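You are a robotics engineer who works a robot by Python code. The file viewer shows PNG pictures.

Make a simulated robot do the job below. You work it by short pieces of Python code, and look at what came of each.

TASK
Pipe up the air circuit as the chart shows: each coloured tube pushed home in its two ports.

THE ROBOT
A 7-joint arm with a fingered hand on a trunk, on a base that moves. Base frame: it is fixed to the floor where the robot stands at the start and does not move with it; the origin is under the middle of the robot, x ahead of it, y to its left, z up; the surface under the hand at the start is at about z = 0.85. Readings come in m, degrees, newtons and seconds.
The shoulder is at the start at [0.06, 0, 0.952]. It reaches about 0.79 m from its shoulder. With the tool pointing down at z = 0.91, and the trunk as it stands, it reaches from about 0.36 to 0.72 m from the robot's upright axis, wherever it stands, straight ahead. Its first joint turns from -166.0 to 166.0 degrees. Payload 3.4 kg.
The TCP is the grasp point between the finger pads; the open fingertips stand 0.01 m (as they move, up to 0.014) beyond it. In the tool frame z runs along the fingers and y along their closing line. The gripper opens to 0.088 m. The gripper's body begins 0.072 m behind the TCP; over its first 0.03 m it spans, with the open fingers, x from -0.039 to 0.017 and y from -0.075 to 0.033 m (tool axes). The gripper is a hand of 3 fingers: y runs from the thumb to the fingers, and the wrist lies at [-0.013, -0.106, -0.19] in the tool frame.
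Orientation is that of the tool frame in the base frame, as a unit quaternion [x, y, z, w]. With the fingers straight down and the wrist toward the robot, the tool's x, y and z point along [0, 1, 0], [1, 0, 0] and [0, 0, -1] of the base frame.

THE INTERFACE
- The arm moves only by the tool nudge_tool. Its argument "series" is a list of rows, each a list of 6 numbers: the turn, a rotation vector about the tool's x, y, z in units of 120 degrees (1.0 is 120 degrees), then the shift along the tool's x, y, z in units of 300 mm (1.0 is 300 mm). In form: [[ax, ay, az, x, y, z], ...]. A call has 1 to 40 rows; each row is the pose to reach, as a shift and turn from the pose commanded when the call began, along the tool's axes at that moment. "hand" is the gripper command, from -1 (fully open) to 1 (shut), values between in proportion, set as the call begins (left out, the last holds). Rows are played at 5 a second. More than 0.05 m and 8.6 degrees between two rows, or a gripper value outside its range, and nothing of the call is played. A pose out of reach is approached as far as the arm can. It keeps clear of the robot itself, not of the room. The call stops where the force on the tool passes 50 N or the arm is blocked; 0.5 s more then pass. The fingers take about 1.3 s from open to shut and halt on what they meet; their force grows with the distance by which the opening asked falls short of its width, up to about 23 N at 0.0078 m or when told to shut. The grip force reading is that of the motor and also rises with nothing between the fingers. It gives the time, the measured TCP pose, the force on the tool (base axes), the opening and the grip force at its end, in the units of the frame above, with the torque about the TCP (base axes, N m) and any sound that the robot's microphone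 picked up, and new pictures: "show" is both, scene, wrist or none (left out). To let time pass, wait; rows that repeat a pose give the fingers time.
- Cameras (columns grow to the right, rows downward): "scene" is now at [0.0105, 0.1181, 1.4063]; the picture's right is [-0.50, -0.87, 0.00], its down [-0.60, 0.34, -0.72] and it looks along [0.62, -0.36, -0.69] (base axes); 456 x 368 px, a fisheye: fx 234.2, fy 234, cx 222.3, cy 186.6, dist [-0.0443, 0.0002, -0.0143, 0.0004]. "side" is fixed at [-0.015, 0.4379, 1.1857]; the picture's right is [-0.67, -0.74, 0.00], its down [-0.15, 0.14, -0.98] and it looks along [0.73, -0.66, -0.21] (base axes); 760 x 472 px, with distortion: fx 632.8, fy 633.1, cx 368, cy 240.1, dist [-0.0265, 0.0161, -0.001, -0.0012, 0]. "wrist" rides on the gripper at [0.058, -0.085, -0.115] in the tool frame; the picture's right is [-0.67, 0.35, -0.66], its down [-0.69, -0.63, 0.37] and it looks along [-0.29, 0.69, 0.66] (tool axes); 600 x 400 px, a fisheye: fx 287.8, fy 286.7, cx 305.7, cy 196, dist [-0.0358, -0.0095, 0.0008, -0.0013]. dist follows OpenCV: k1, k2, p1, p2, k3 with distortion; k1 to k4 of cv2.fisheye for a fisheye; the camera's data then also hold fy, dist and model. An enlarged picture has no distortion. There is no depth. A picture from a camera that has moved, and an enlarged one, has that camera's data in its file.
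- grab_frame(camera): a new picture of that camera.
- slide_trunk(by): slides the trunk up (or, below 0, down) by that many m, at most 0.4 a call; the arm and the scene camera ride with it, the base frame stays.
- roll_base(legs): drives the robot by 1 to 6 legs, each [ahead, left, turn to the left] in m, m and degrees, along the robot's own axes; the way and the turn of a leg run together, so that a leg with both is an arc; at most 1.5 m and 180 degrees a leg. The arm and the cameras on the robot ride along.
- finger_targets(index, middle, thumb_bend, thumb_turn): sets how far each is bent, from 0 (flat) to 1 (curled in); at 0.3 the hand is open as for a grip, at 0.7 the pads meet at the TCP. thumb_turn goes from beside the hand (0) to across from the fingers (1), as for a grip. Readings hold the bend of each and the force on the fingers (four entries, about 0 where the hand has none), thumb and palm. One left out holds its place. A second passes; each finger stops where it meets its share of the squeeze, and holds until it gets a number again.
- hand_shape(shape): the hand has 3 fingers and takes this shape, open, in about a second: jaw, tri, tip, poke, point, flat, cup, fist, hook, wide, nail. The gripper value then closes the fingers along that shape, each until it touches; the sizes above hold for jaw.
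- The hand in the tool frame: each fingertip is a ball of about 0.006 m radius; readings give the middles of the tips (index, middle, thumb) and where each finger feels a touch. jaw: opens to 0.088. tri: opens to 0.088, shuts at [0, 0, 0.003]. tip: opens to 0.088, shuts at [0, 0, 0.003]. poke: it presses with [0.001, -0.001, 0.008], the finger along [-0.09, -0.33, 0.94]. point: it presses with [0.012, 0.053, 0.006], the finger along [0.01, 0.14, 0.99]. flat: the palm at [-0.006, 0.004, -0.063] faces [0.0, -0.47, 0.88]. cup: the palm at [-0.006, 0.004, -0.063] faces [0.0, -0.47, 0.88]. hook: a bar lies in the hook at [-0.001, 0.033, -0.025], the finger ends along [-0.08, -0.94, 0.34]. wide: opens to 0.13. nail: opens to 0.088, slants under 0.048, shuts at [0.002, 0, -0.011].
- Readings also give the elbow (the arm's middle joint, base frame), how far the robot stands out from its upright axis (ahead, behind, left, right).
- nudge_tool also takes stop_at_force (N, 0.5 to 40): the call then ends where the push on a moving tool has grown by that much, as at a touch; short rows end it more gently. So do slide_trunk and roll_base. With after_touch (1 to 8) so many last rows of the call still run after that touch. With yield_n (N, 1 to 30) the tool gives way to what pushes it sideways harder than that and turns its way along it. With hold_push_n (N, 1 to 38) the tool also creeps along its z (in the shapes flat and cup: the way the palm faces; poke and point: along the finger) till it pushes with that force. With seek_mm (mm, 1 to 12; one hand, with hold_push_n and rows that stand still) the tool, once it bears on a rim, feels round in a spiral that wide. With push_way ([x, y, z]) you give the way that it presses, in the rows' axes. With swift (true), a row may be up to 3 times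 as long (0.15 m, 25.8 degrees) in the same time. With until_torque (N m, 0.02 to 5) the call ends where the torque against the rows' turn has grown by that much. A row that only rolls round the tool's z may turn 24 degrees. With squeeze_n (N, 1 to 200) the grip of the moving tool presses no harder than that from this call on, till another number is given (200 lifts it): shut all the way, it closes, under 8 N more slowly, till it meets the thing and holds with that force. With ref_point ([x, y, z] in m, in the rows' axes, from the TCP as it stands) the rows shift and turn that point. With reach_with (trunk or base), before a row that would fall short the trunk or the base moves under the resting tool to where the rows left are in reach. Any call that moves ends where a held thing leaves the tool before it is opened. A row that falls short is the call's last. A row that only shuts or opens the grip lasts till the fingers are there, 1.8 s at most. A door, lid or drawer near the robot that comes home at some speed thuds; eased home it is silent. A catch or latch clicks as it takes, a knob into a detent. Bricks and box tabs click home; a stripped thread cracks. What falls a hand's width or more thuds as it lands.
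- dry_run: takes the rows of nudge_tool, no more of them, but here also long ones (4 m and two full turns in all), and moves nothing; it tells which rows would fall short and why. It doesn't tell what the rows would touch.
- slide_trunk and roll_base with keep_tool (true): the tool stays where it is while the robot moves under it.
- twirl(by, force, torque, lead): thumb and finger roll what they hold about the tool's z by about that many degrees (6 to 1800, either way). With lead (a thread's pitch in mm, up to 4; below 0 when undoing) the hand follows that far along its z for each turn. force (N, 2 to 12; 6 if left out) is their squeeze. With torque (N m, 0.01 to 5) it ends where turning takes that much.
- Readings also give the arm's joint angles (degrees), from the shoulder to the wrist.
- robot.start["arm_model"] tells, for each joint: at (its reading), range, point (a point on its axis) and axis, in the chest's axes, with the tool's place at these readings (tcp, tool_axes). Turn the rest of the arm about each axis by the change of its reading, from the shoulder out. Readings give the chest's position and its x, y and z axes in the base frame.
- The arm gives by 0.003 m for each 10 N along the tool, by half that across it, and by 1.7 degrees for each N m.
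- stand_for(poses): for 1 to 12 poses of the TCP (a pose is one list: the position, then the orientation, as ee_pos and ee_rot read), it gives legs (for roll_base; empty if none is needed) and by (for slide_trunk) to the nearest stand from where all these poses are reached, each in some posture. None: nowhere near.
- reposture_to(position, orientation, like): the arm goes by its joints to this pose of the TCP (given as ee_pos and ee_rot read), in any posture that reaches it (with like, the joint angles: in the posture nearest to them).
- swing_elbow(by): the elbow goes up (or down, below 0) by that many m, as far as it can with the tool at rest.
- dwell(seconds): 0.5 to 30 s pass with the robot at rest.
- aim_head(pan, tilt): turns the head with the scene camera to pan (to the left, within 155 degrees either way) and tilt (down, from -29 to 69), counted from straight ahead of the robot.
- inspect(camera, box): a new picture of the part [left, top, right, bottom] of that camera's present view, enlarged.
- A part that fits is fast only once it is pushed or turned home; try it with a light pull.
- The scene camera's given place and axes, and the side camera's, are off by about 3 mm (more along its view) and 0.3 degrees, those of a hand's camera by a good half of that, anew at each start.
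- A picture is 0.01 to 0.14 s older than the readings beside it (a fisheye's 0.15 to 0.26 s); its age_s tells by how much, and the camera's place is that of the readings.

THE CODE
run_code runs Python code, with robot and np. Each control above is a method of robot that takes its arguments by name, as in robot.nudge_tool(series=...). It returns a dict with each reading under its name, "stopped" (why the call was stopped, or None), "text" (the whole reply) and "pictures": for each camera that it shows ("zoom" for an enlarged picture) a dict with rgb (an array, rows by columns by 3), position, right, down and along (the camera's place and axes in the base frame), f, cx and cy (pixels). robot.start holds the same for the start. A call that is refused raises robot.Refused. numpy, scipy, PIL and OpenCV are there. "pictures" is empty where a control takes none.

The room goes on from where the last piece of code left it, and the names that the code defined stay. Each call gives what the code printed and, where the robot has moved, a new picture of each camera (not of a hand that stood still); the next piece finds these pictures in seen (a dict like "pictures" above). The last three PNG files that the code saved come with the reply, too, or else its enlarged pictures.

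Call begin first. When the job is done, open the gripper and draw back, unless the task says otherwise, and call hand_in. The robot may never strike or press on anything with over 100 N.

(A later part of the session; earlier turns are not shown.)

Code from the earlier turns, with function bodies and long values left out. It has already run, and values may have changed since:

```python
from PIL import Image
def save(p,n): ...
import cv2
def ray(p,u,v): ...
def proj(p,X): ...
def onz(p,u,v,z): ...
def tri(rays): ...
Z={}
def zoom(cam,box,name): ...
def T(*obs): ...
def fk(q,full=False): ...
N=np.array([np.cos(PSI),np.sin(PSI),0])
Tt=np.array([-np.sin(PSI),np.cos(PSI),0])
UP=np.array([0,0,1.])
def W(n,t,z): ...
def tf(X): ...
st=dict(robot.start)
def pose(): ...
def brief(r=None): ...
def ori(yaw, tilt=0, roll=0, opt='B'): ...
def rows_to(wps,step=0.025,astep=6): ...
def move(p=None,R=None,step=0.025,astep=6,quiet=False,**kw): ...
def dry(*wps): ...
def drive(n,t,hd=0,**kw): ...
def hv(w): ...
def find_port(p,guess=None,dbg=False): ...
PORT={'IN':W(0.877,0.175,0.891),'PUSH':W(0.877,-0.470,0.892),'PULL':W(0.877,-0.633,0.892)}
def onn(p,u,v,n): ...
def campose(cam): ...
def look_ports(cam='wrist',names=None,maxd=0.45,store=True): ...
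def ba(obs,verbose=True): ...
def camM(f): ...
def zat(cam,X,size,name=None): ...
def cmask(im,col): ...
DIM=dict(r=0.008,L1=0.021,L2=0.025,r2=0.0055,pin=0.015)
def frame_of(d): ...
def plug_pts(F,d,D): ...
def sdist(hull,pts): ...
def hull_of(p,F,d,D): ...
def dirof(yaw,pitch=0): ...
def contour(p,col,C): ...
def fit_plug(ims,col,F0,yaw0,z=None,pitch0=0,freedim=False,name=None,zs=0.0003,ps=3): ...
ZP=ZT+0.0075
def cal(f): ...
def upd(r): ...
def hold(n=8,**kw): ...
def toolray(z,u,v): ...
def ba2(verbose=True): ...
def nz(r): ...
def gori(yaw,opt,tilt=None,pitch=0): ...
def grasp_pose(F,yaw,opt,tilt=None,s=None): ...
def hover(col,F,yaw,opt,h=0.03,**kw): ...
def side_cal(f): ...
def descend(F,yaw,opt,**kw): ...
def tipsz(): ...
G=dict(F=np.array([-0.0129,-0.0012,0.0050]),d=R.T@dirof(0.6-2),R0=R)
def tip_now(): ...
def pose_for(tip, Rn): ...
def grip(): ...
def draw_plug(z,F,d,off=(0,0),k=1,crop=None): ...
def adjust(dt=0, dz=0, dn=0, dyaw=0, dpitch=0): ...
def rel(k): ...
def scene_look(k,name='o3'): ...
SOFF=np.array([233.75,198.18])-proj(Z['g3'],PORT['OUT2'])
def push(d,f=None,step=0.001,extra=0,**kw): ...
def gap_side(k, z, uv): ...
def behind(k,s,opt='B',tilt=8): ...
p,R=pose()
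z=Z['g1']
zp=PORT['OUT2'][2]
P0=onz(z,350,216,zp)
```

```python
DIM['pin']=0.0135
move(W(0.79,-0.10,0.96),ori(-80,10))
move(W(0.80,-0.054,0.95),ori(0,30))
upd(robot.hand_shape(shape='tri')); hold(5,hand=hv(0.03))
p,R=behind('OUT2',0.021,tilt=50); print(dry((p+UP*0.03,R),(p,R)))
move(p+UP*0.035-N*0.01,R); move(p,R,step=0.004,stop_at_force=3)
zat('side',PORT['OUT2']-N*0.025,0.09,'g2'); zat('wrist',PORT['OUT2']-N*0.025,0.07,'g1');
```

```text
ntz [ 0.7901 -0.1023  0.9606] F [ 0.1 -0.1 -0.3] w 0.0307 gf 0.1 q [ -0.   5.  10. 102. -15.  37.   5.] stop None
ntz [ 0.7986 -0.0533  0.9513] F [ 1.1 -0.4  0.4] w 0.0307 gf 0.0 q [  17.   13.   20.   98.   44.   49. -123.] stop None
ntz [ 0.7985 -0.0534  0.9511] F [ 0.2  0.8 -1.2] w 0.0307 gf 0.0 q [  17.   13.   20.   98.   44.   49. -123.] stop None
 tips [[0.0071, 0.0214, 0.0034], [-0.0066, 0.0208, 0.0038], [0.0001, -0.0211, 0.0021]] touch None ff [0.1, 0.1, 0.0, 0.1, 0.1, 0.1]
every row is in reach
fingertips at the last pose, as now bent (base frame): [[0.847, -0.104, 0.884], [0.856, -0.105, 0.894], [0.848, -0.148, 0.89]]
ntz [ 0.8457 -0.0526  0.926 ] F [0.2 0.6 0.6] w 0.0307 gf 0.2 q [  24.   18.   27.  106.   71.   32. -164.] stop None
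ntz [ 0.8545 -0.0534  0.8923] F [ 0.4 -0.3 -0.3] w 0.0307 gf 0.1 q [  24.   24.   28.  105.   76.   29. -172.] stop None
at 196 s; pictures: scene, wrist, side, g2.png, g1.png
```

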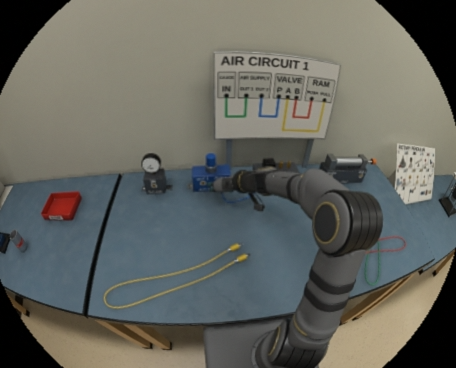

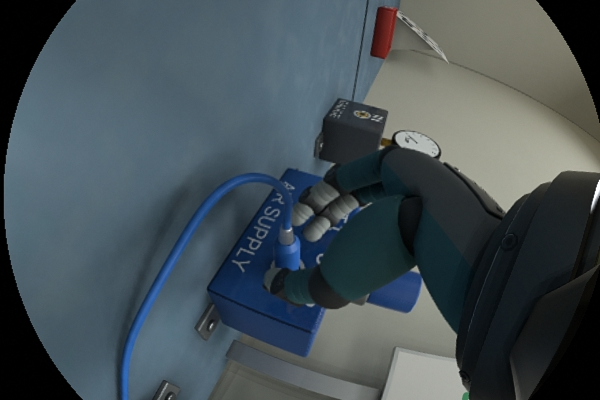

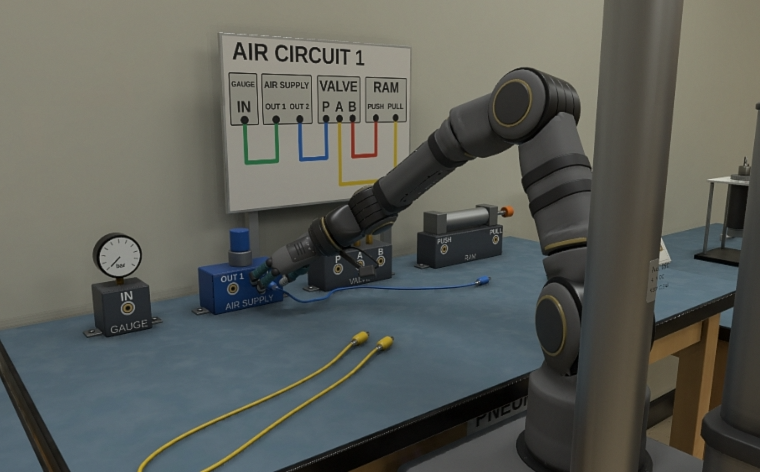

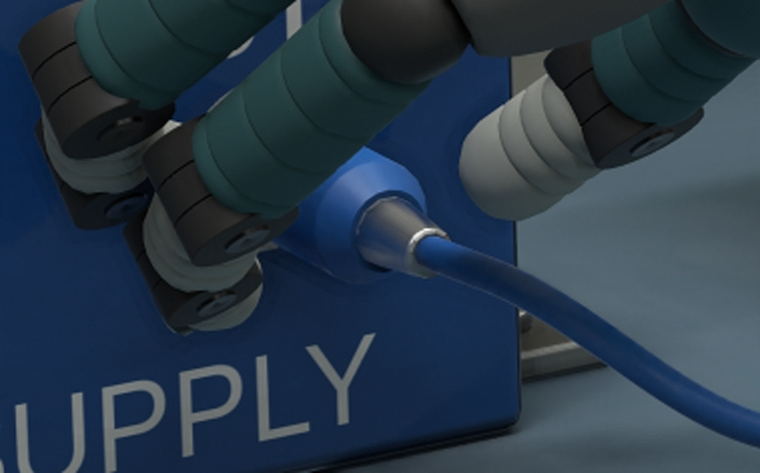

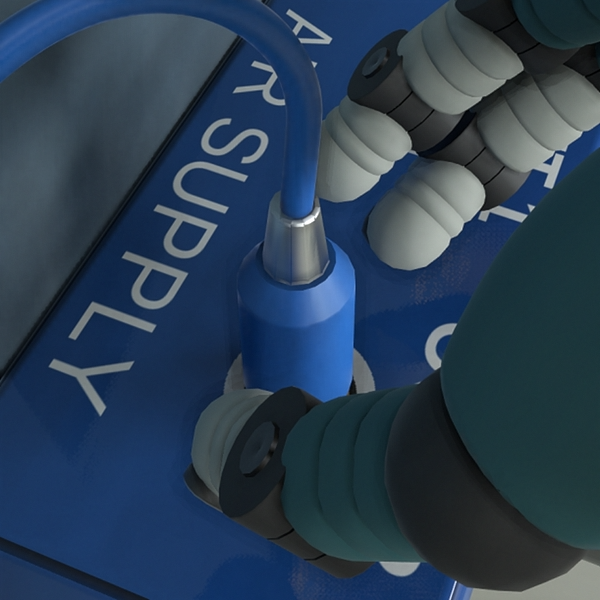

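```python
hold(8,hand=1,squeeze_n=22)
z0=zat('wrist',PORT['OUT2']-N*0.025,0.07,'g0')
def cone_side(k):
    return zat('side',PORT[k]-N*0.025,0.09)
tiles=[cone_side('OUT2')['rgb'][150:350,300:560]]
for i in range(8):
    r=push(0.002,extra=1); grip(); tiles.append(cone_side('OUT2')['rgb'][150:350,300:560])
    if r['stopped'] or abs(np.dot(st['contact_force'],N))>26: break
print(r['text'])
while len(tiles)%3: tiles.append(tiles[0]*0)
Image.fromarray(np.vstack([np.hstack(tiles[i:i+3]) for i in range(0,len(tiles),3)])).save('g2.png')
zat('wrist',PORT['OUT2']-N*0.025,0.07,'g1');
```

```text
ntz [ 0.8547 -0.0533  0.8928] F [0.4 2.2 1.3] w 0.0078 gf 21.8 q [  24.   24.   28.  105.   76.   30. -172.] stop None
 tips [[0.0085, 0.0093, 0.0022], [-0.0062, 0.009, 0.0037], [-0.0008, -0.0108, 0.0017]] touch [[0.0056, 0.0064, 0.0017], [-0.0046, 0.0066, 0.0074], [0.0017, -0.0081, 0.0021]] ff [7.5, 12.8, 0.0, 0.0, 16.4, 0.1]
ntz [ 0.855  -0.0534  0.8934] F [-2.9  1.5  3. ] w 0.0055 gf 22.2 q [  24.   24.   28.  105.   76.   29. -172.] stop None
 w 0.0055 tips [[0.0096, 0.0088, 0.0021], [-0.0044, 0.0085, 0.0047], [0.0008, -0.0114, 0.0015]] touch [[0.0078, 0.0062, 0.0013], [-0.0013, 0.0068, 0.0078], [0.0009, -0.0075, 0.0023]] ff [10.3, 17.5, 0.1, 0.0, 22.3, 0.1]
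ntz [ 0.8553 -0.053   0.8933] F [-8.4 -0.7  2.4] w 0.0057 gf 22.7 q [  24.   24.   28.  105.   76.   29. -172.] stop None
 w 0.0057 tips [[0.0096, 0.0088, 0.0021], [-0.0044, 0.0085, 0.0047], [0.0008, -0.0114, 0.0015]] touch [[0.0077, 0.0059, 0.0023], [-0.0023, 0.0069, 0.0074], [0.0001, -0.0067, 0.0014]] ff [10.7, 16.4, 0.0, 0.1, 22.7, 0.0]
ntz [ 0.8567 -0.0526  0.8932] F [-9.7  2.1  1.9] w 0.0073 gf 22.2 q [  24.   24.   28.  104.   75.   29. -171.] stop None
 w 0.0073 tips [[0.0088, 0.0093, 0.0025], [-0.0116, 0.0072, 0.0034], [0.0017, -0.0102, 0.0022]] touch [[0.0083, 0.0073, 0.0036], [-0.0081, 0.0065, 0.0084], [0.0019, -0.0075, 0.0026]] ff [12.1, 11.4, 0.0, 0.0, 20.4, 0.0]
ntz [ 0.8574 -0.0524  0.8952] F [-13.    1.2   3.1] w 0.0083 gf 21.5 q [  24.   24.   28.  104.   75.   29. -171.] stop None
 w 0.0083 tips [[0.0055, 0.0111, 0.003], [-0.0116, 0.0072, 0.0034], [0.0017, -0.0102, 0.0022]] touch [[0.0057, 0.0084, 0.0031], [-0.0077, 0.0065, 0.0088], [0.0023, -0.0073, 0.0015]] ff [12.8, 13.8, 0.0, 0.0, 21.4, 0.0]
>> heard: snap
ntz [ 0.8603 -0.0538  0.8946] F [-11.1   0.2   1.7] w 0.0073 gf 22.1 q [  24.   25.   28.  104.   75.   29. -171.] stop None
 w 0.0073 tips [[0.0096, 0.0088, 0.0032], [-0.0071, 0.0092, 0.0042], [-0.0038, -0.0098, 0.001]] touch [[0.0085, 0.0056, 0.0019], [-0.0039, 0.0066, 0.0078], [-0.0017, -0.0071, 0.0016]] ff [12.0, 9.7, 0.0, 0.0, 20.3, 0.0]
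ntz [ 0.8621 -0.0525  0.8946] F [-13.7  -0.3   2.3] w 0.0076 gf 22.3 q [  23.   25.   28.  103.   74.   29. -170.] stop None
 w 0.0076 tips [[0.0102, 0.0086, 0.0027], [-0.0071, 0.0092, 0.0042], [-0.002, -0.0102, 0.0007]] touch [[0.0095, 0.0055, 0.0017], [-0.0041, 0.0068, 0.0084], [-0.0011, -0.0065, 0.0017]] ff [12.5, 9.9, 0.0, 0.0, 23.2, 0.0]
ntz [ 0.8635 -0.0529  0.8952] F [-15.2  -0.6   5.5] w 0.0086 gf 22.0 q [  23.   26.   28.  102.   73.   29. -169.] stop None
 w 0.0086 tips [[0.0078, 0.009, 0.003], [-0.0041, 0.0092, 0.0036], [0.0001, -0.0114, 0.0022]] touch [[0.0061, 0.0079, 0.0017], [-0.0013, 0.0065, 0.0079], [0.0009, -0.0079, 0.0013]] ff [12.3, 11.7, 0.1, 0.0, 24.0, 0.0]
ntz [ 0.8639 -0.0529  0.8954] F [-16.4  -1.4   7.1] w 0.008 gf 22.2 q [  23.   26.   27.  102.   73.   29. -169.] stop None
 w 0.008 tips [[0.0077, 0.0105, 0.0032], [-0.0041, 0.0092, 0.0036], [0.0005, -0.0109, 0.0012]] touch [[0.0074, 0.0062, 0.0031], [-0.0009, 0.006, 0.0092], [0.0013, -0.008, 0.0021]] ff [11.1, 11.0, 0.0, 0.1, 24.2, 0.1]
time: 206.7
ee_pos: [0.8562, -0.1265, 0.8954]
ee_rot: [0.041, 0.906, -0.017, 0.422]
contact_force: [-16.5, 0.0, 7.1]
moment: [0.03, 0.08, -0.02]
grip_width: 0.008
grip_force: 22.2
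shape: tri
bend: [0.67, 0.66, 0.64, 1.0]
finger forces: [11.1, 11.0, 0.0, 0.1, 24.2, 0.1]
fingertips: [[0.0077, 0.0105, 0.0032], [-0.0041, 0.0092, 0.0036], [0.0005, -0.0109, 0.0012]]
touch: [[0.0074, 0.0062, 0.0031], [-0.0009, 0.006, 0.0092], [0.0013, -0.008, 0.0021]]
joint angles: [22.7, 25.7, 27.4, 102.0, 73.2, 29.0, -168.8]
elbow: [0.4359, -0.2355, 1.173]
joints allow a turn about the tool's z of: [0.0, -150.0]
trunk travel left (down, up): [-0.425, 0.165]
robot x, y, heading: [0.2456, -0.1817, -4.7]
stands out: [0.618, 0.265, 0.269, 0.245]
chest position: [0.2446, -0.1822, 0.951]
chest axes: [[0.9963, -0.0857, 0.0027], [0.0857, 0.9963, -0.0003], [-0.0027, 0.0005, 1.0]]
head pan, tilt: [-4.9, 41.9]
at 207 s; pictures: scene, wrist, side, g0.png, g2.png, g1.png
```

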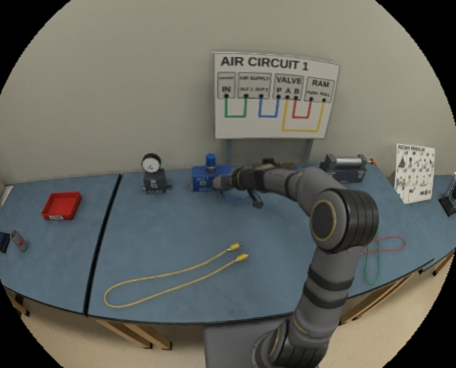

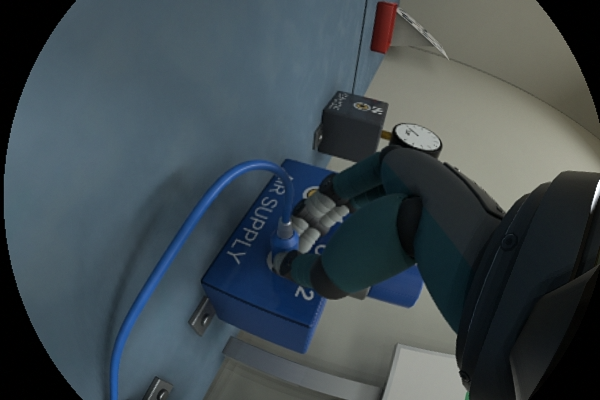

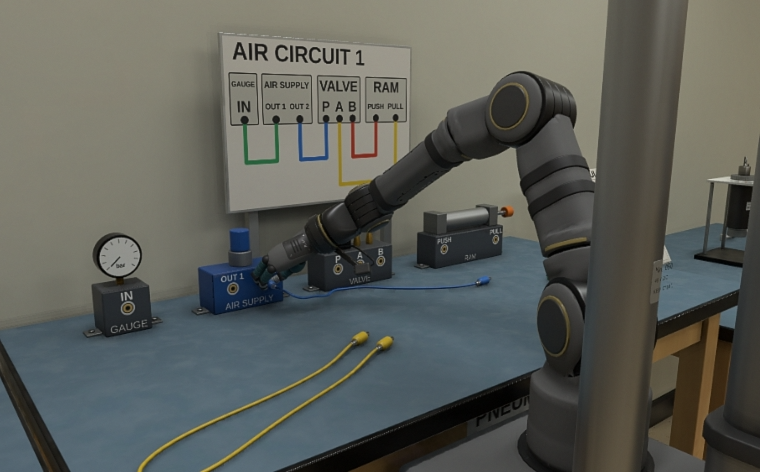

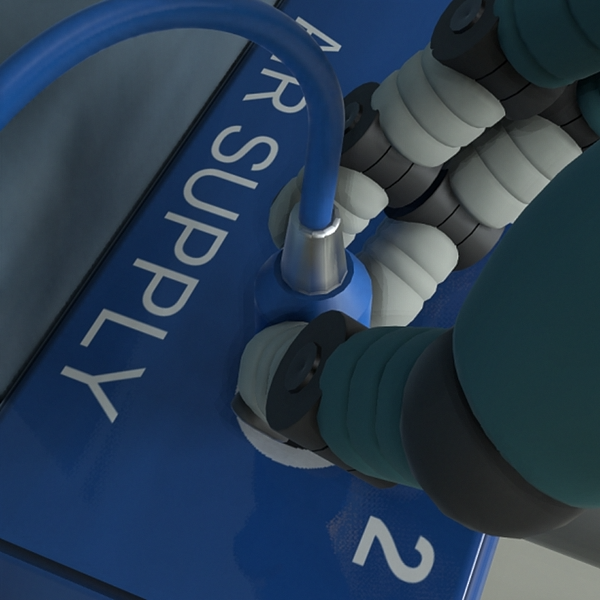

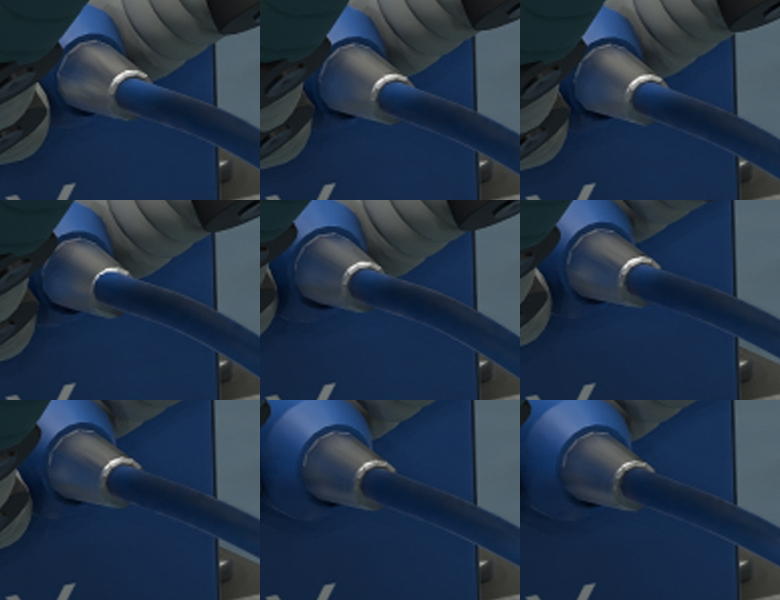

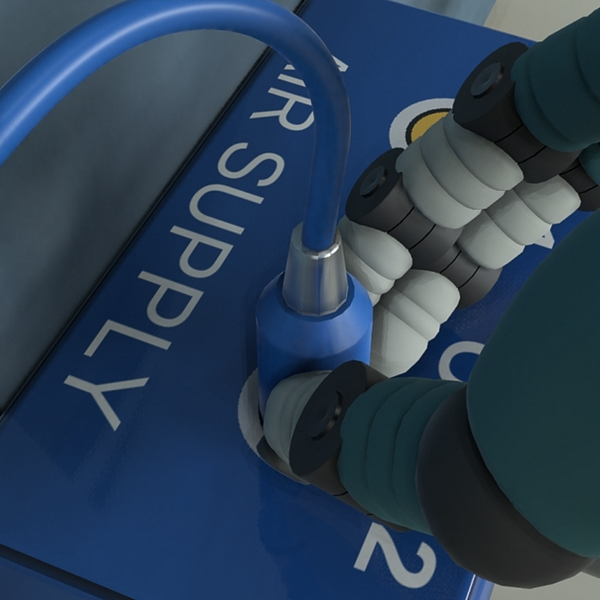

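```python
def Fn(): return float(np.dot(st['contact_force'],N))
def tug(lim=3.5):
    for i in range(10):
        push(-0.0015,extra=1)
        if Fn()>lim: break
    push(0.001,extra=1)
tug()
hold(6,hand=hv(0.03))
p,R=pose(); move(p-N*0.01+UP*0.01,None,step=0.005); p,R=pose(); move(p+UP*0.04-N*0.02,None,step=0.01)
move(W(0.79,-0.08,0.96),ori(-10,20))
z=zat('side',PORT['OUT2']-N*0.015,0.09,'g2')
move(W(0.78,-0.10,0.95),ori(-90,0)); move(W(0.82,-0.12,0.95),ori(-130,0))
zat('wrist',PORT['OUT2']-N*0.015,0.07,'g1');
```

```text
ntz [ 0.8637 -0.053   0.8952] F [-12.    0.6   8.5] w 0.008 gf 21.8 q [  23.   26.   28.  102.   73.   29. -169.] stop None
ntz [ 0.8637 -0.0531  0.8951] F [-11.1   1.2   6.8] w 0.0077 gf 21.7 q [  23.   26.   28.  102.   74.   29. -169.] stop None
ntz [ 0.8636 -0.0532  0.8952] F [-8.3  1.3  7.1] w 0.0084 gf 22.0 q [  23.   25.   28.  102.   74.   29. -170.] stop None
ntz [ 0.8642 -0.0534  0.8959] F [-5.4  2.8  7.3] w 0.0084 gf 22.0 q [  23.   25.   28.  103.   74.   29. -170.] stop None
ntz [ 0.8637 -0.0535  0.8957] F [-2.5  2.   6.8] w 0.0085 gf 21.6 q [  24.   25.   28.  103.   75.   29. -170.] stop None
ntz [ 0.8624 -0.0533  0.8949] F [1.2 1.9 6.3] w 0.0084 gf 22.3 q [  24.   25.   28.  103.   75.   29. -171.] stop None
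ntz [ 0.8619 -0.0534  0.8945] F [3.2 2.4 7.8] w 0.0083 gf 21.9 q [  24.   25.   28.  104.   75.   29. -171.] stop None
ntz [ 0.8617 -0.0542  0.8937] F [7.1 2.4 7.5] w 0.0081 gf 22.1 q [  24.   25.   28.  104.   75.   29. -172.] stop None
ntz [ 0.8612 -0.0541  0.8933] F [3.9 2.4 5.7] w 0.0084 gf 21.7 q [  24.   25.   28.  104.   75.   29. -171.] stop None
ntz [ 0.8609 -0.055   0.8931] F [0.5 0.4 0.2] w 0.0293 gf 0.0 q [  24.   25.   28.  104.   75.   29. -171.] stop None
 tips [[0.0071, 0.0205, 0.0037], [-0.0071, 0.0208, 0.0033], [0.0005, -0.0211, 0.0035]] touch None ff [0.0, 0.0, 0.0, 0.0, 0.0, 0.1]
ntz [ 0.8505 -0.0536  0.902 ] F [-0.7 -0.8 -0.3] w 0.0293 gf 0.1 q [  25.   22.   29.  106.   76.   30. -171.] stop None
ntz [ 0.8298 -0.0529  0.9409] F [0.3 1.2 1. ] w 0.0293 gf 0.1 q [  25.   13.   28.  109.   72.   33. -163.] stop None
ntz [ 0.7908 -0.0809  0.9612] F [-0.6  0.4 -0.6] w 0.0293 gf 0.1 q [  18.   13.   18.   94.   37.   55. -105.] stop None
ntz [ 0.7796 -0.1009  0.9484] F [ 0.5 -1.1  0. ] w 0.0293 gf 0.1 q [  3.   4.  11. 106. -10.  34.  14.] stop None
ntz [ 0.8204 -0.119   0.9515] F [-0.3  0.1  0.1] w 0.0293 gf 0.1 q [ -9.  18.   6.  87. -37.  57.  69.] stop None
at 226 s; pictures: scene, wrist, side, g2.png, g1.png
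```

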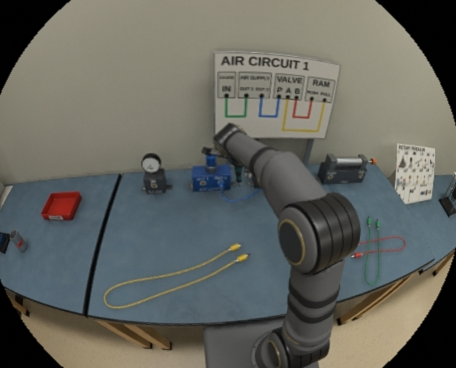

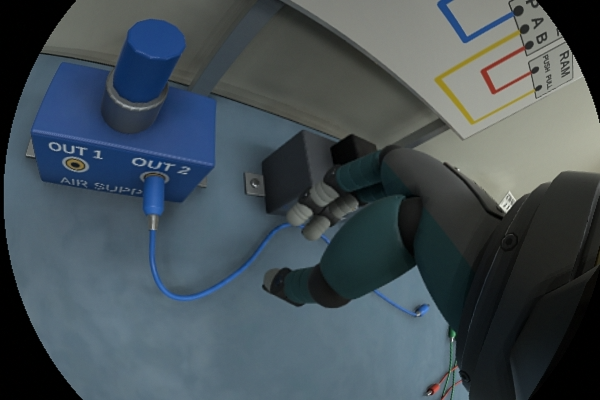

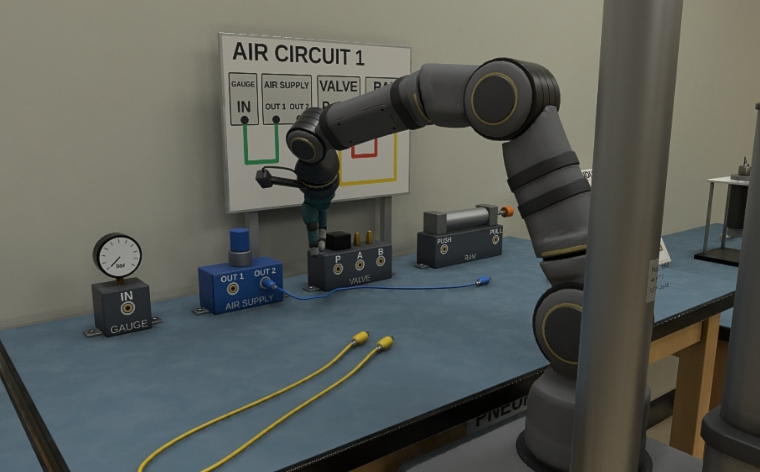

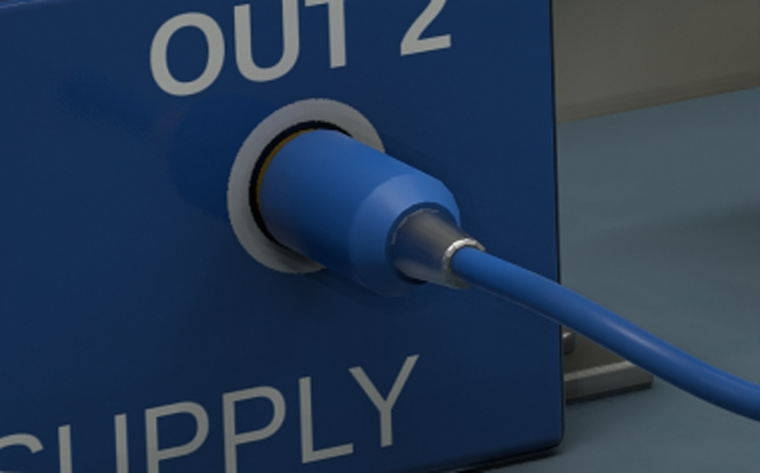

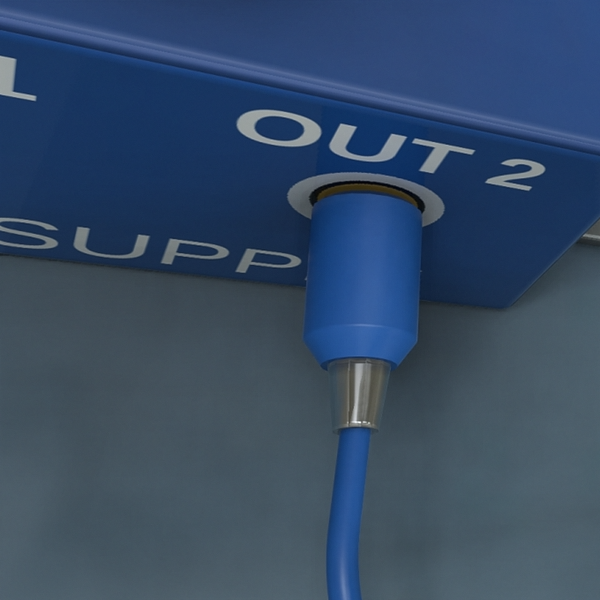

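```python
z=Z['g1']; P0=onz(z,366,205,zp); print('port',tf(P0))
for nm,uv,dz in [('front top',(367,194),0.0065),('cyl end top',(361,324),0.0073),('cone end side',(356,429),0)]:
    print(nm,np.round(tf(onz(z,*uv,zp+dz)-P0)*1000,1))
gap_side('OUT2',Z['g2'],(464,263))
t=cone_side('OUT2')['rgb'][150:350,300:560]
Image.fromarray(np.hstack([tiles[4],tiles[5],tiles[8],t])).resize((2080,400)).save('g2.png')
```

```text
port [ 0.8794 -0.0552  0.8893]
front top [-1.4  1.3  6.5]
cyl end top [-22.9   1.3   7.3]
cone end side [-36.5  -0.3   0. ]
cone end 0.038400000000000004 miss px [ 2.4973 -4.9355] port px [307.8116 185.3538]
at 226 s; pictures: none, as the robot has not moved
```

View /workdir/runs/start0/g2.png

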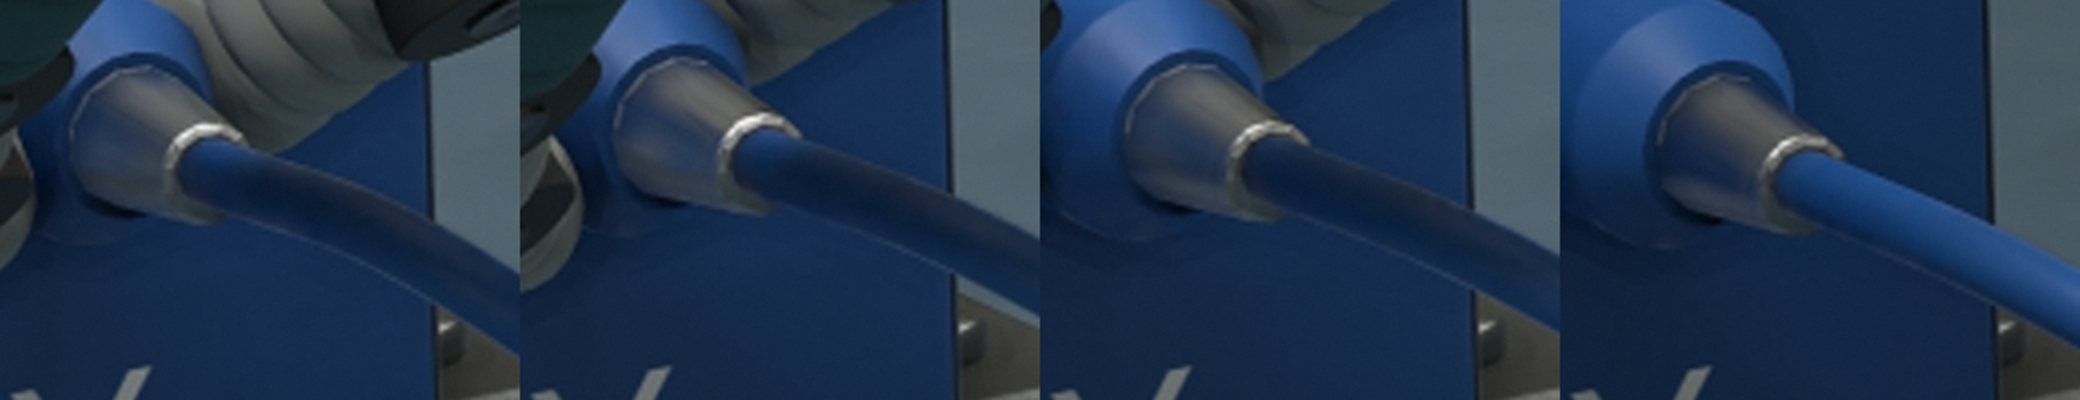

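```python
move(W(0.76,-0.20,0.96),ori(-90,0))
upd(robot.hand_shape(shape='jaw')); hold(4,hand=hv(0.03))
z=side_cal(zat('side',onz(side_cal(campose('side')),484,281,ZP),0.12,'g2'))
print(tf(onz(side_cal(campose('side')),484,281,ZP)))
drive(0.26,-0.31); brief()
```

```text
ntz [ 0.7584 -0.2006  0.961 ] F [-0.5 -0.4  0.7] w 0.0293 gf 0.1 q [ 11.  -1.   2. 109.   9.  35. -15.] stop None
ntz [ 0.7584 -0.2006  0.961 ] F [-0.3 -0.  -0.1] w 0.0292 gf 0.0 q [ 11.  -1.   2. 109.   9.  35. -14.] stop None
 tips [[0.0049, 0.0215, 0.0034], [-0.009, 0.0213, 0.0027], [0.0, -0.0211, 0.0028]] touch None ff [0.0, 0.0, 0.0, 0.1, 0.0, 0.0]
[ 0.7371 -0.4432  0.857 ]
base [ 0.2583 -0.3074] -4.7 None
ntz [ 0.7582 -0.3461  0.9609] F [-0.4  0.6  0. ] w 0.0292 gf 0.1 q [ 11.  -1.   2. 109.   9.  35. -15.] stop None
at 233 s; pictures: scene, wrist, side, g2.png
```

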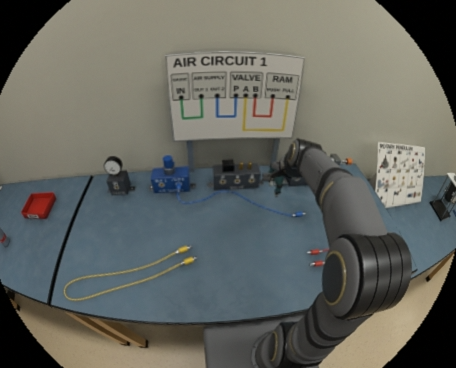

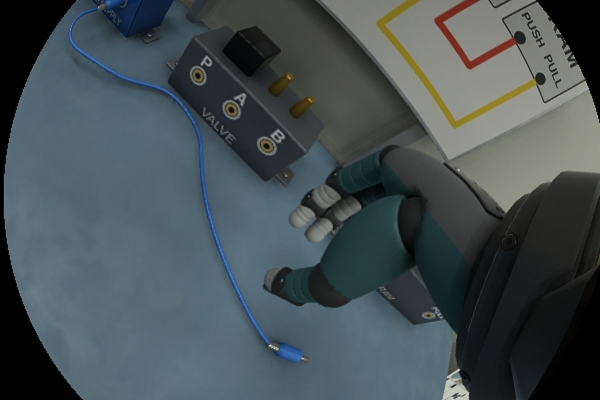

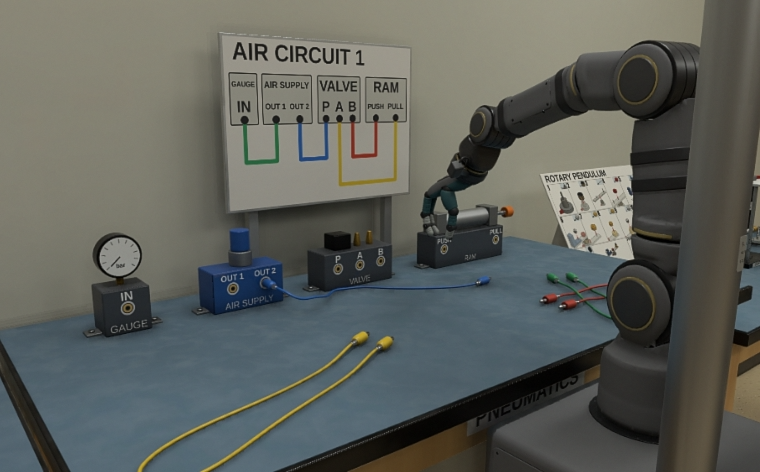

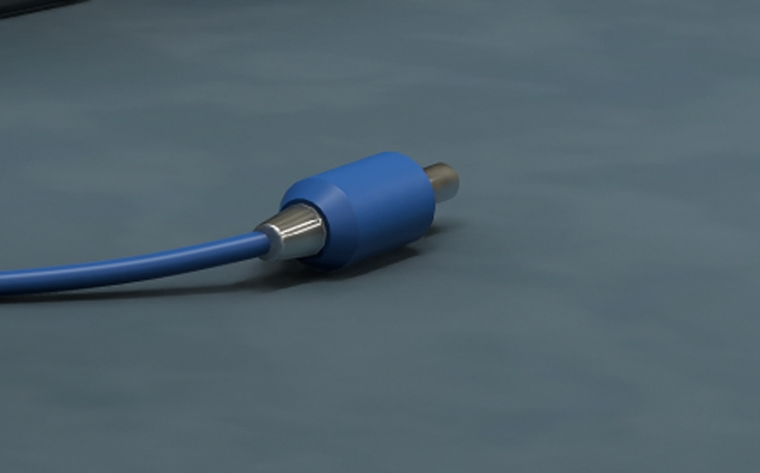

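```python
DIM.update(L1=0.0213,L2=0.0252,r2=0.005)
look_ports(names=['P','A','B'])
z=zat('wrist',W(0.737,-0.443,ZP),0.08); F,yaw,_=fit_plug([z],'blue',W(0.74,-0.455,ZP),-65,z=ZP,ps=0.5)
F,yaw=hover('blue',F,yaw,'B')
def grab(col,F,yaw,opt,sq=8):
    descend(F,yaw,opt); 
    z=zat('wrist',F-dirof(yaw)*0.01,0.07)
    p,R=pose(); zc=p[2]-0.0116+0.0073
    F1,y1,_=fit_plug([z],col,F,yaw,z=zc,ps=0.3,name='g0',zs=0.0001); Ft=R.T@(F1-p); print(' F in tool',Ft,'yaw',y1)
    G['F']=Ft.copy(); G['d']=R.T@dirof(y1)
    return Ft
def close(sq=8):
    hold(8,hand=1,squeeze_n=sq,hold_push_n=3)
    f=np.array(st['fingertips']); yc=((f[0,1]+f[1,1])/2+f[2,1])/2
    G['F'][1]=yc+G['d'][1]*0.013; print(' G',G['F'],G['d'])
grab('blue',F,yaw,'B')
```

```text
wrist {'P': array([ 0.8785, -0.2088,  0.8913]), 'A': array([ 0.8786, -0.2579,  0.8911]), 'B': array([ 0.8788, -0.3071,  0.8909])}
F [ 0.7411 -0.4548  0.8571] yaw -81.2 pitch 0.1 cost 2.9 
ntz [ 0.7398 -0.4449  0.8911] F [-0.2 -0.3  0.2] w 0.0292 gf 0.1 q [ 21.   5.  -6. 117.  42.  28. -69.] stop None
F [ 0.7401 -0.4539  0.8572] yaw -81.0 pitch -0.0 cost 2.9 
ntz [ 0.7373 -0.4387  0.8614] F [ 0.5 -1.5  0.9] w 0.0297 gf 0.0 q [ 22.   7.  -4. 120.  50.  24. -78.] stop stopped in row 10: the force on the tool changed by as much as was asked; the commanded pose now lies on the row's line, as far along as the tool got
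 tips [[0.0049, 0.0215, 0.0034], [-0.009, 0.0213, 0.0027], [0.0, -0.0211, 0.0028]] touch [None, None, [0.0025, -0.0245, 0.0094]] ff [0.1, 0.0, 0.0, 0.0, 0.9, 0.0]
F [ 0.7389 -0.4523  0.8571] yaw -80.4 pitch -0.0 cost 6.3 
 F in tool [-0.0132 -0.0008  0.0056] yaw -80.44073293162856
at 238 s; pictures: scene, wrist, side, hv.png, g0.png
```

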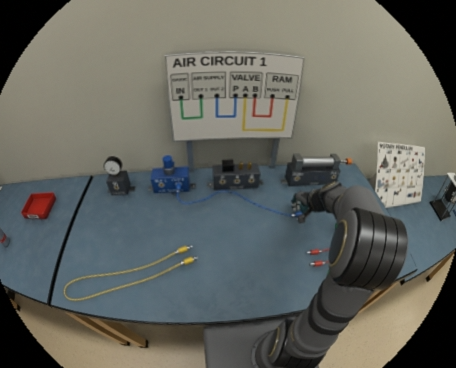

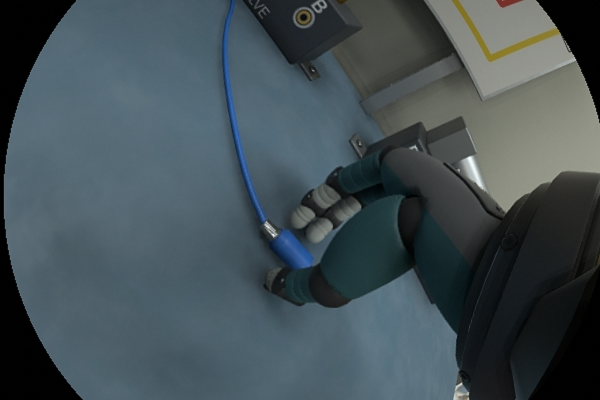

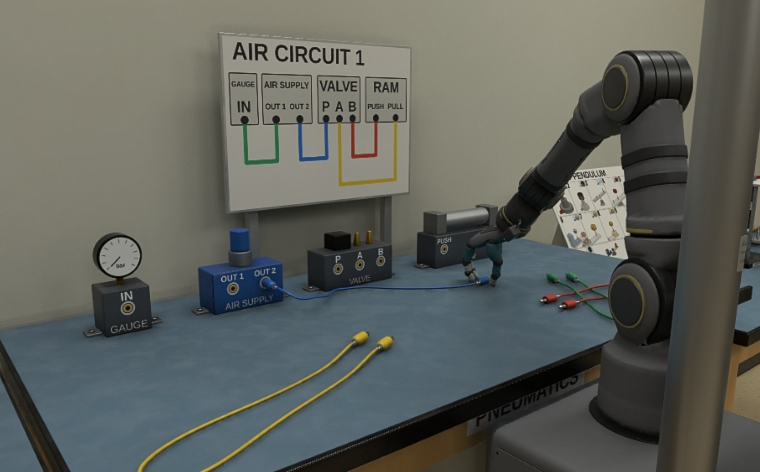

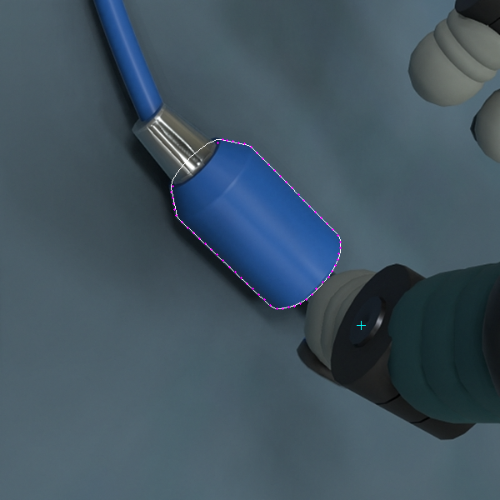

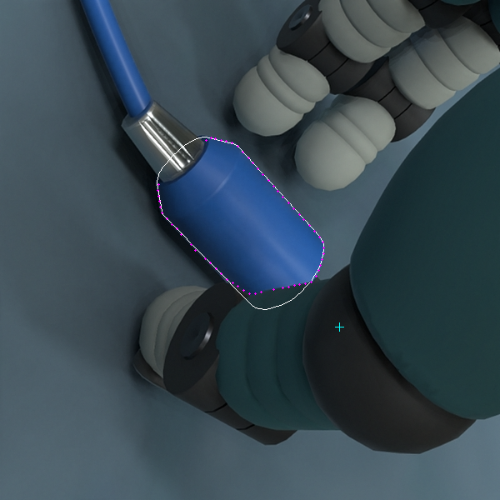

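```python
push(-dirof(yaw)*0.0015); G['F'][0]-=0.0015
close()
p,R=pose(); zat('wrist',p,0.06,'g0')
move(p+UP*0.025,None,step=0.008); grip()
move(W(0.66,-0.30,0.89),gori(-50,'B'),step=0.018); 
move(W(0.74,-0.215,0.895),gori(0,'B'),step=0.018); grip()
p,R=pose_for(PORT['P']-N*0.007,gori(0,'B')); print(dry((p+N*0.025,R)))
move(p,R,step=0.012); grip(); rel('P')
def scene_look(k,name='o3',redo=True):
    global SOFF
    p,R=pose(); z=zat('scene',PORT[k]-N*0.015,0.08); Z['sl']=z
    e=find_port(z,proj(z,PORT[k])+SOFF)
    if redo and e is not None and np.linalg.norm(np.array(e[0])-proj(z,PORT[k])-SOFF)<15: SOFF=np.array(e[0])-proj(z,PORT[k]); print(' SOFF',SOFF)
    u=proj(z,PORT[k])+SOFF
    a=draw_plug(z,p+R@G['F'],R@G['d'],SOFF,4); b=cv2.resize(z['rgb'],None,fx=4,fy=4,interpolation=cv2.INTER_CUBIC)
    x0,y0=int(u[0]*4-220),int(u[1]*4-150); x0=max(x0,0); y0=max(y0,0)
    b=(255*(b/255.)**0.65).astype(np.uint8)
    cv2.drawMarker(a,(int(u[0]*4+1.5),int(u[1]*4+1.5)),(255,0,0),cv2.MARKER_CROSS,14)
    Image.fromarray(np.hstack([b[y0:y0+560,x0:x0+440],a[y0:y0+560,x0:x0+440]])).save(name+'.png')
    tip,d=tip_now(); q=(proj(z,np.array([tip,tip-d*0.0487,tip+Tt*0.001,tip+UP*0.001]))+SOFF)*4+1.5-[x0,y0]; print(' model tip px',q[0].round(),'cone end px',q[1].round(),'per mm t',(q[2]-q[0]).round(1),'z',(q[3]-q[0]).round(1))
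def draw_plug(z,F,d,off=(0,0),k=1,crop=None):
    im=cv2.resize(z['rgb'],None,fx=k,fy=k,interpolation=cv2.INTER_CUBIC)
    def px(X): return ((proj(z,X)+off+0.5)*k-0.5)
    a,b=frame_of(d); th=np.linspace(0,2*np.pi,40)
    for s,r in [(-DIM['pin']+0.001,0.0025),(0,DIM['r']),(0.0213,DIM['r']),(0.0257,0.0042),(0.0352,0.003)]:
        u=px(F-d*s+r*(np.outer(np.cos(th),a)+np.outer(np.sin(th),b))); cv2.polylines(im,[np.round(u*16).astype(np.int32)],True,(0,255,255),1,cv2.LINE_AA,4)
    return im
def other_looks(k):
    p,R=pose(); Fw=p+R@G['F']; dw=R@G['d']
    a=draw_plug(zat('wrist',p,0.06),Fw,dw); z=side_cal(zat('side',PORT[k]-N*0.02,0.09)); b=draw_plug(z,Fw,dw)
    u=proj(z,PORT[k]); cv2.drawMarker(b,(int(u[0]),int(u[1])),(255,0,0),cv2.MARKER_CROSS,14)
    Image.fromarray(a).save('o1.png'); Image.fromarray(b).save('o2.png')
scene_look('P'); other_looks('P')
```

```text
ntz [ 0.736  -0.4384  0.8624] F [ 0.3 -1.2  0.3] w 0.0306 gf 0.0 q [ 22.   7.  -4. 120.  50.  24. -78.] stop None
ntz [ 0.7375 -0.4376  0.8614] F [0.4 1.4 3.7] w 0.0109 gf 8.0 q [ 22.   7.  -4. 120.  50.  24. -78.] stop None
 tips [[0.0048, 0.0093, 0.0032], [-0.0083, 0.01, 0.0038], [0.0003, -0.0144, 0.0023]] touch [[0.0049, 0.0046, 0.0037], [-0.0088, 0.0048, 0.0044], [0.0002, -0.0107, 0.0039]] ff [5.7, 2.0, 0.0, 0.0, 9.4, 0.1]
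 G [-0.0147 -0.0023  0.0056] [-0.9948  0.0064  0.1013]
ntz [ 0.7389 -0.4369  0.8836] F [-0.6  0.1 -0.7] w 0.0109 gf 8.1 q [ 20.   5.  -5. 118.  43.  26. -71.] stop None
 w 0.0109 tips [[0.0048, 0.0093, 0.0032], [-0.0083, 0.01, 0.0038], [0.0003, -0.0144, 0.0023]] touch [[0.0044, 0.0048, 0.0033], [-0.0099, 0.0065, 0.0041], [0.0006, -0.0101, 0.0037]] ff [5.5, 1.9, 0.1, 0.0, 7.6, 0.1]
ntz [ 0.6609 -0.3007  0.8914] F [-0.2 -0.3  0.9] w 0.0106 gf 7.8 q [ 14. -13.  -1. 136.  49.  39. -91.] stop None
ntz [ 0.7395 -0.215   0.8947] F [ 0.4 -0.1 -0.9] w 0.0106 gf 8.1 q [   7.   19.    4.   97.   43.   67. -113.] stop None
 w 0.0106 tips [[0.0048, 0.0093, 0.0032], [-0.0083, 0.01, 0.0038], [0.0003, -0.0144, 0.0023]] touch [[0.0042, 0.0045, 0.0034], [-0.0095, 0.0051, 0.0038], [0.0003, -0.0101, 0.0024]] ff [5.5, 1.7, 0.1, 0.0, 7.3, 0.0]
every row is in reach
fingertips at the last pose, as now bent (base frame): [[0.843, -0.265, 0.89], [0.857, -0.266, 0.893], [0.845, -0.289, 0.891]]
ntz [ 0.8411 -0.2016  0.8945] F [ 0.  -0.1 -0.5] w 0.0106 gf 7.9 q [   4.   43.    4.   60.   39.   75. -103.] stop None
 w 0.0106 tips [[0.0048, 0.0093, 0.0032], [-0.0083, 0.01, 0.0038], [0.0003, -0.0144, 0.0023]] touch [[0.0049, 0.0051, 0.0032], [-0.0095, 0.0046, 0.0048], [-0.0005, -0.0101, 0.0033]] ff [5.5, 1.7, 0.0, 0.0, 7.4, 0.0]
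 tip-port mm [-8.8  0.2  1.1] axis [1.     0.0042 0.0048]
 model tip px [227. 194.] cone end px [266. 488.] per mm t [-8.6  0.5] z [ 0.  -6.5]
at 251 s; pictures: scene, wrist, side, o3.png, o1.png, o2.png
```

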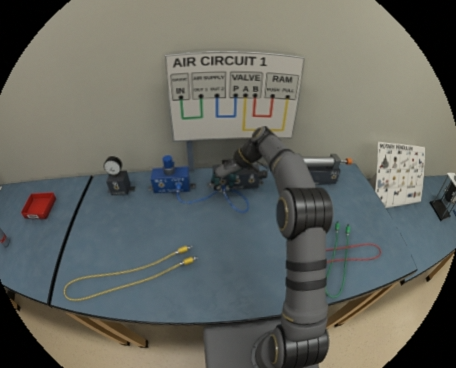

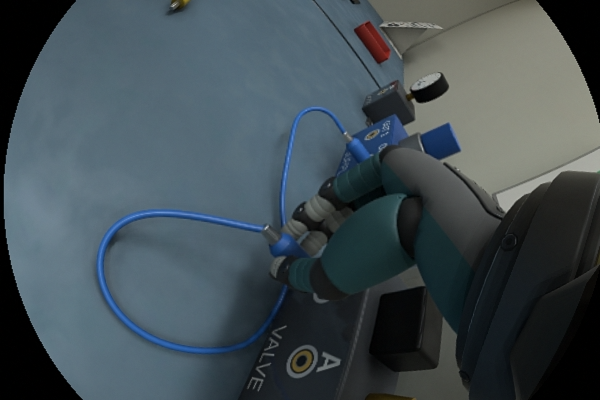

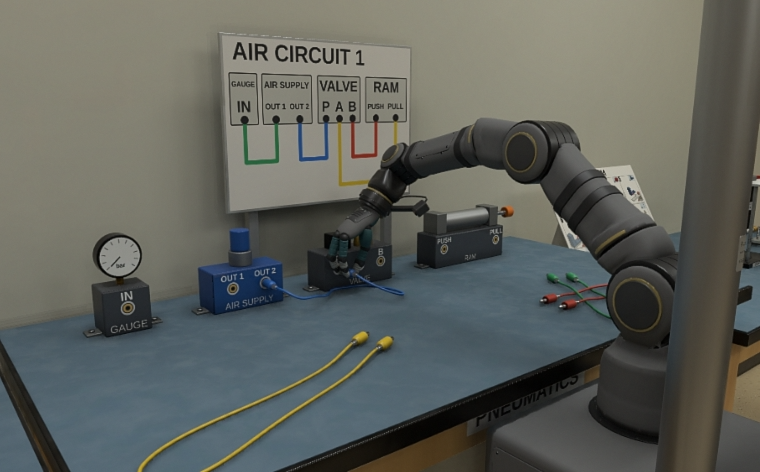

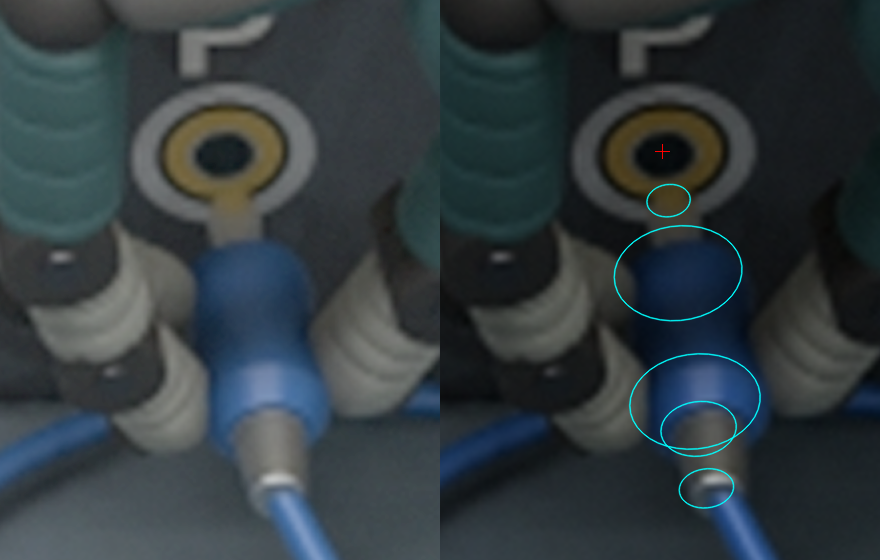

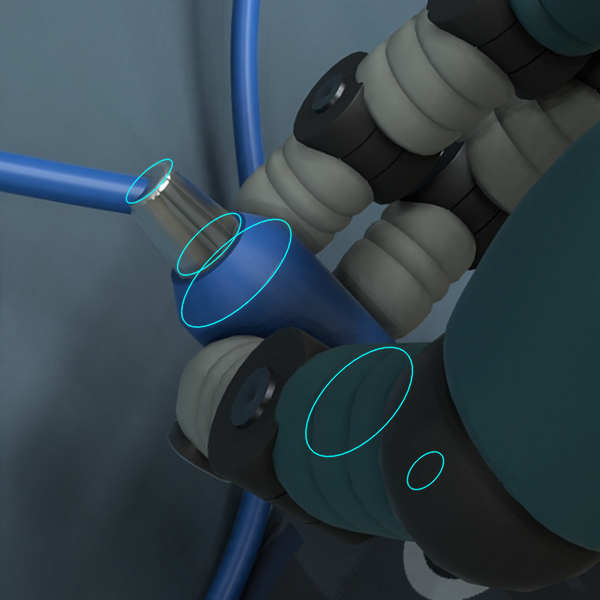

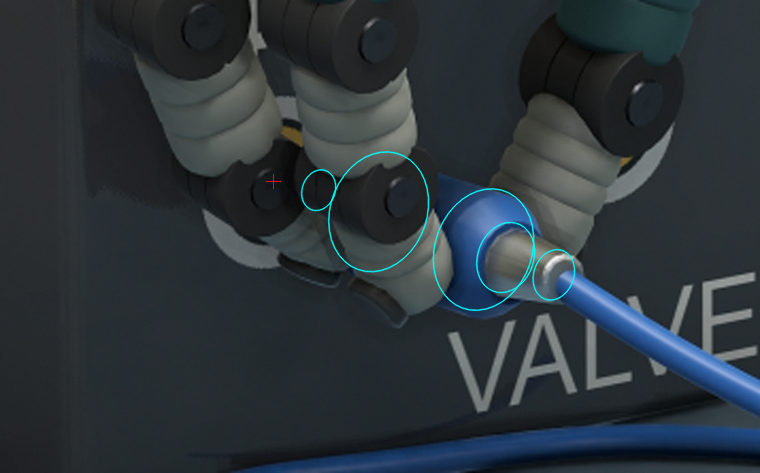

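```python
adjust(dt=-0.5,dz=-0.8,dyaw=1.0)
def enter(k,depth=0.007,f=5):
    p,R=pose_for(PORT[k]-N*0.003,pose()[1])
    rows=rows_to([(p,R)],step=0.002); r=upd(robot.nudge_tool(series=rows+rows[-1:])); rel(k)
    p,R=pose_for(PORT[k]-N*0.002,pose()[1])
    rows=rows_to([(p,R),(p+N*(depth+0.002),R)],step=0.001); r=upd(robot.nudge_tool(series=rows,stop_at_force=f)); brief(); rel(k); grip()
enter('P'); scene_look('P',redo=False); other_looks('P')
```

```text
tip-port mm [-1.5 -1.  -0. ] axis [1.     0.0017 0.0043]
ntz [ 0.8546 -0.1993  0.8931] F [-6.3  1.   0.2] w 0.0101 gf 7.9 q [  3.  47.   3.  54.  39.  76. -99.] stop None
 tip-port mm [ 4.7  1.1 -1.4] axis [ 1.    -0.008 -0.004]
 w 0.0101 tips [[0.0048, 0.0093, 0.0032], [-0.0089, 0.0087, 0.0029], [0.0015, -0.0136, 0.0022]] touch [[0.0045, 0.0051, 0.003], [-0.0089, 0.0049, 0.0044], [0.0006, -0.0103, 0.0032]] ff [5.8, 1.7, 0.0, 0.0, 7.7, 0.1]
 model tip px [210. 135.] cone end px [242. 419.] per mm t [-8.5  0.5] z [-0.  -6.5]
at 254 s; pictures: scene, wrist, side, o3.png, o1.png, o2.png
```

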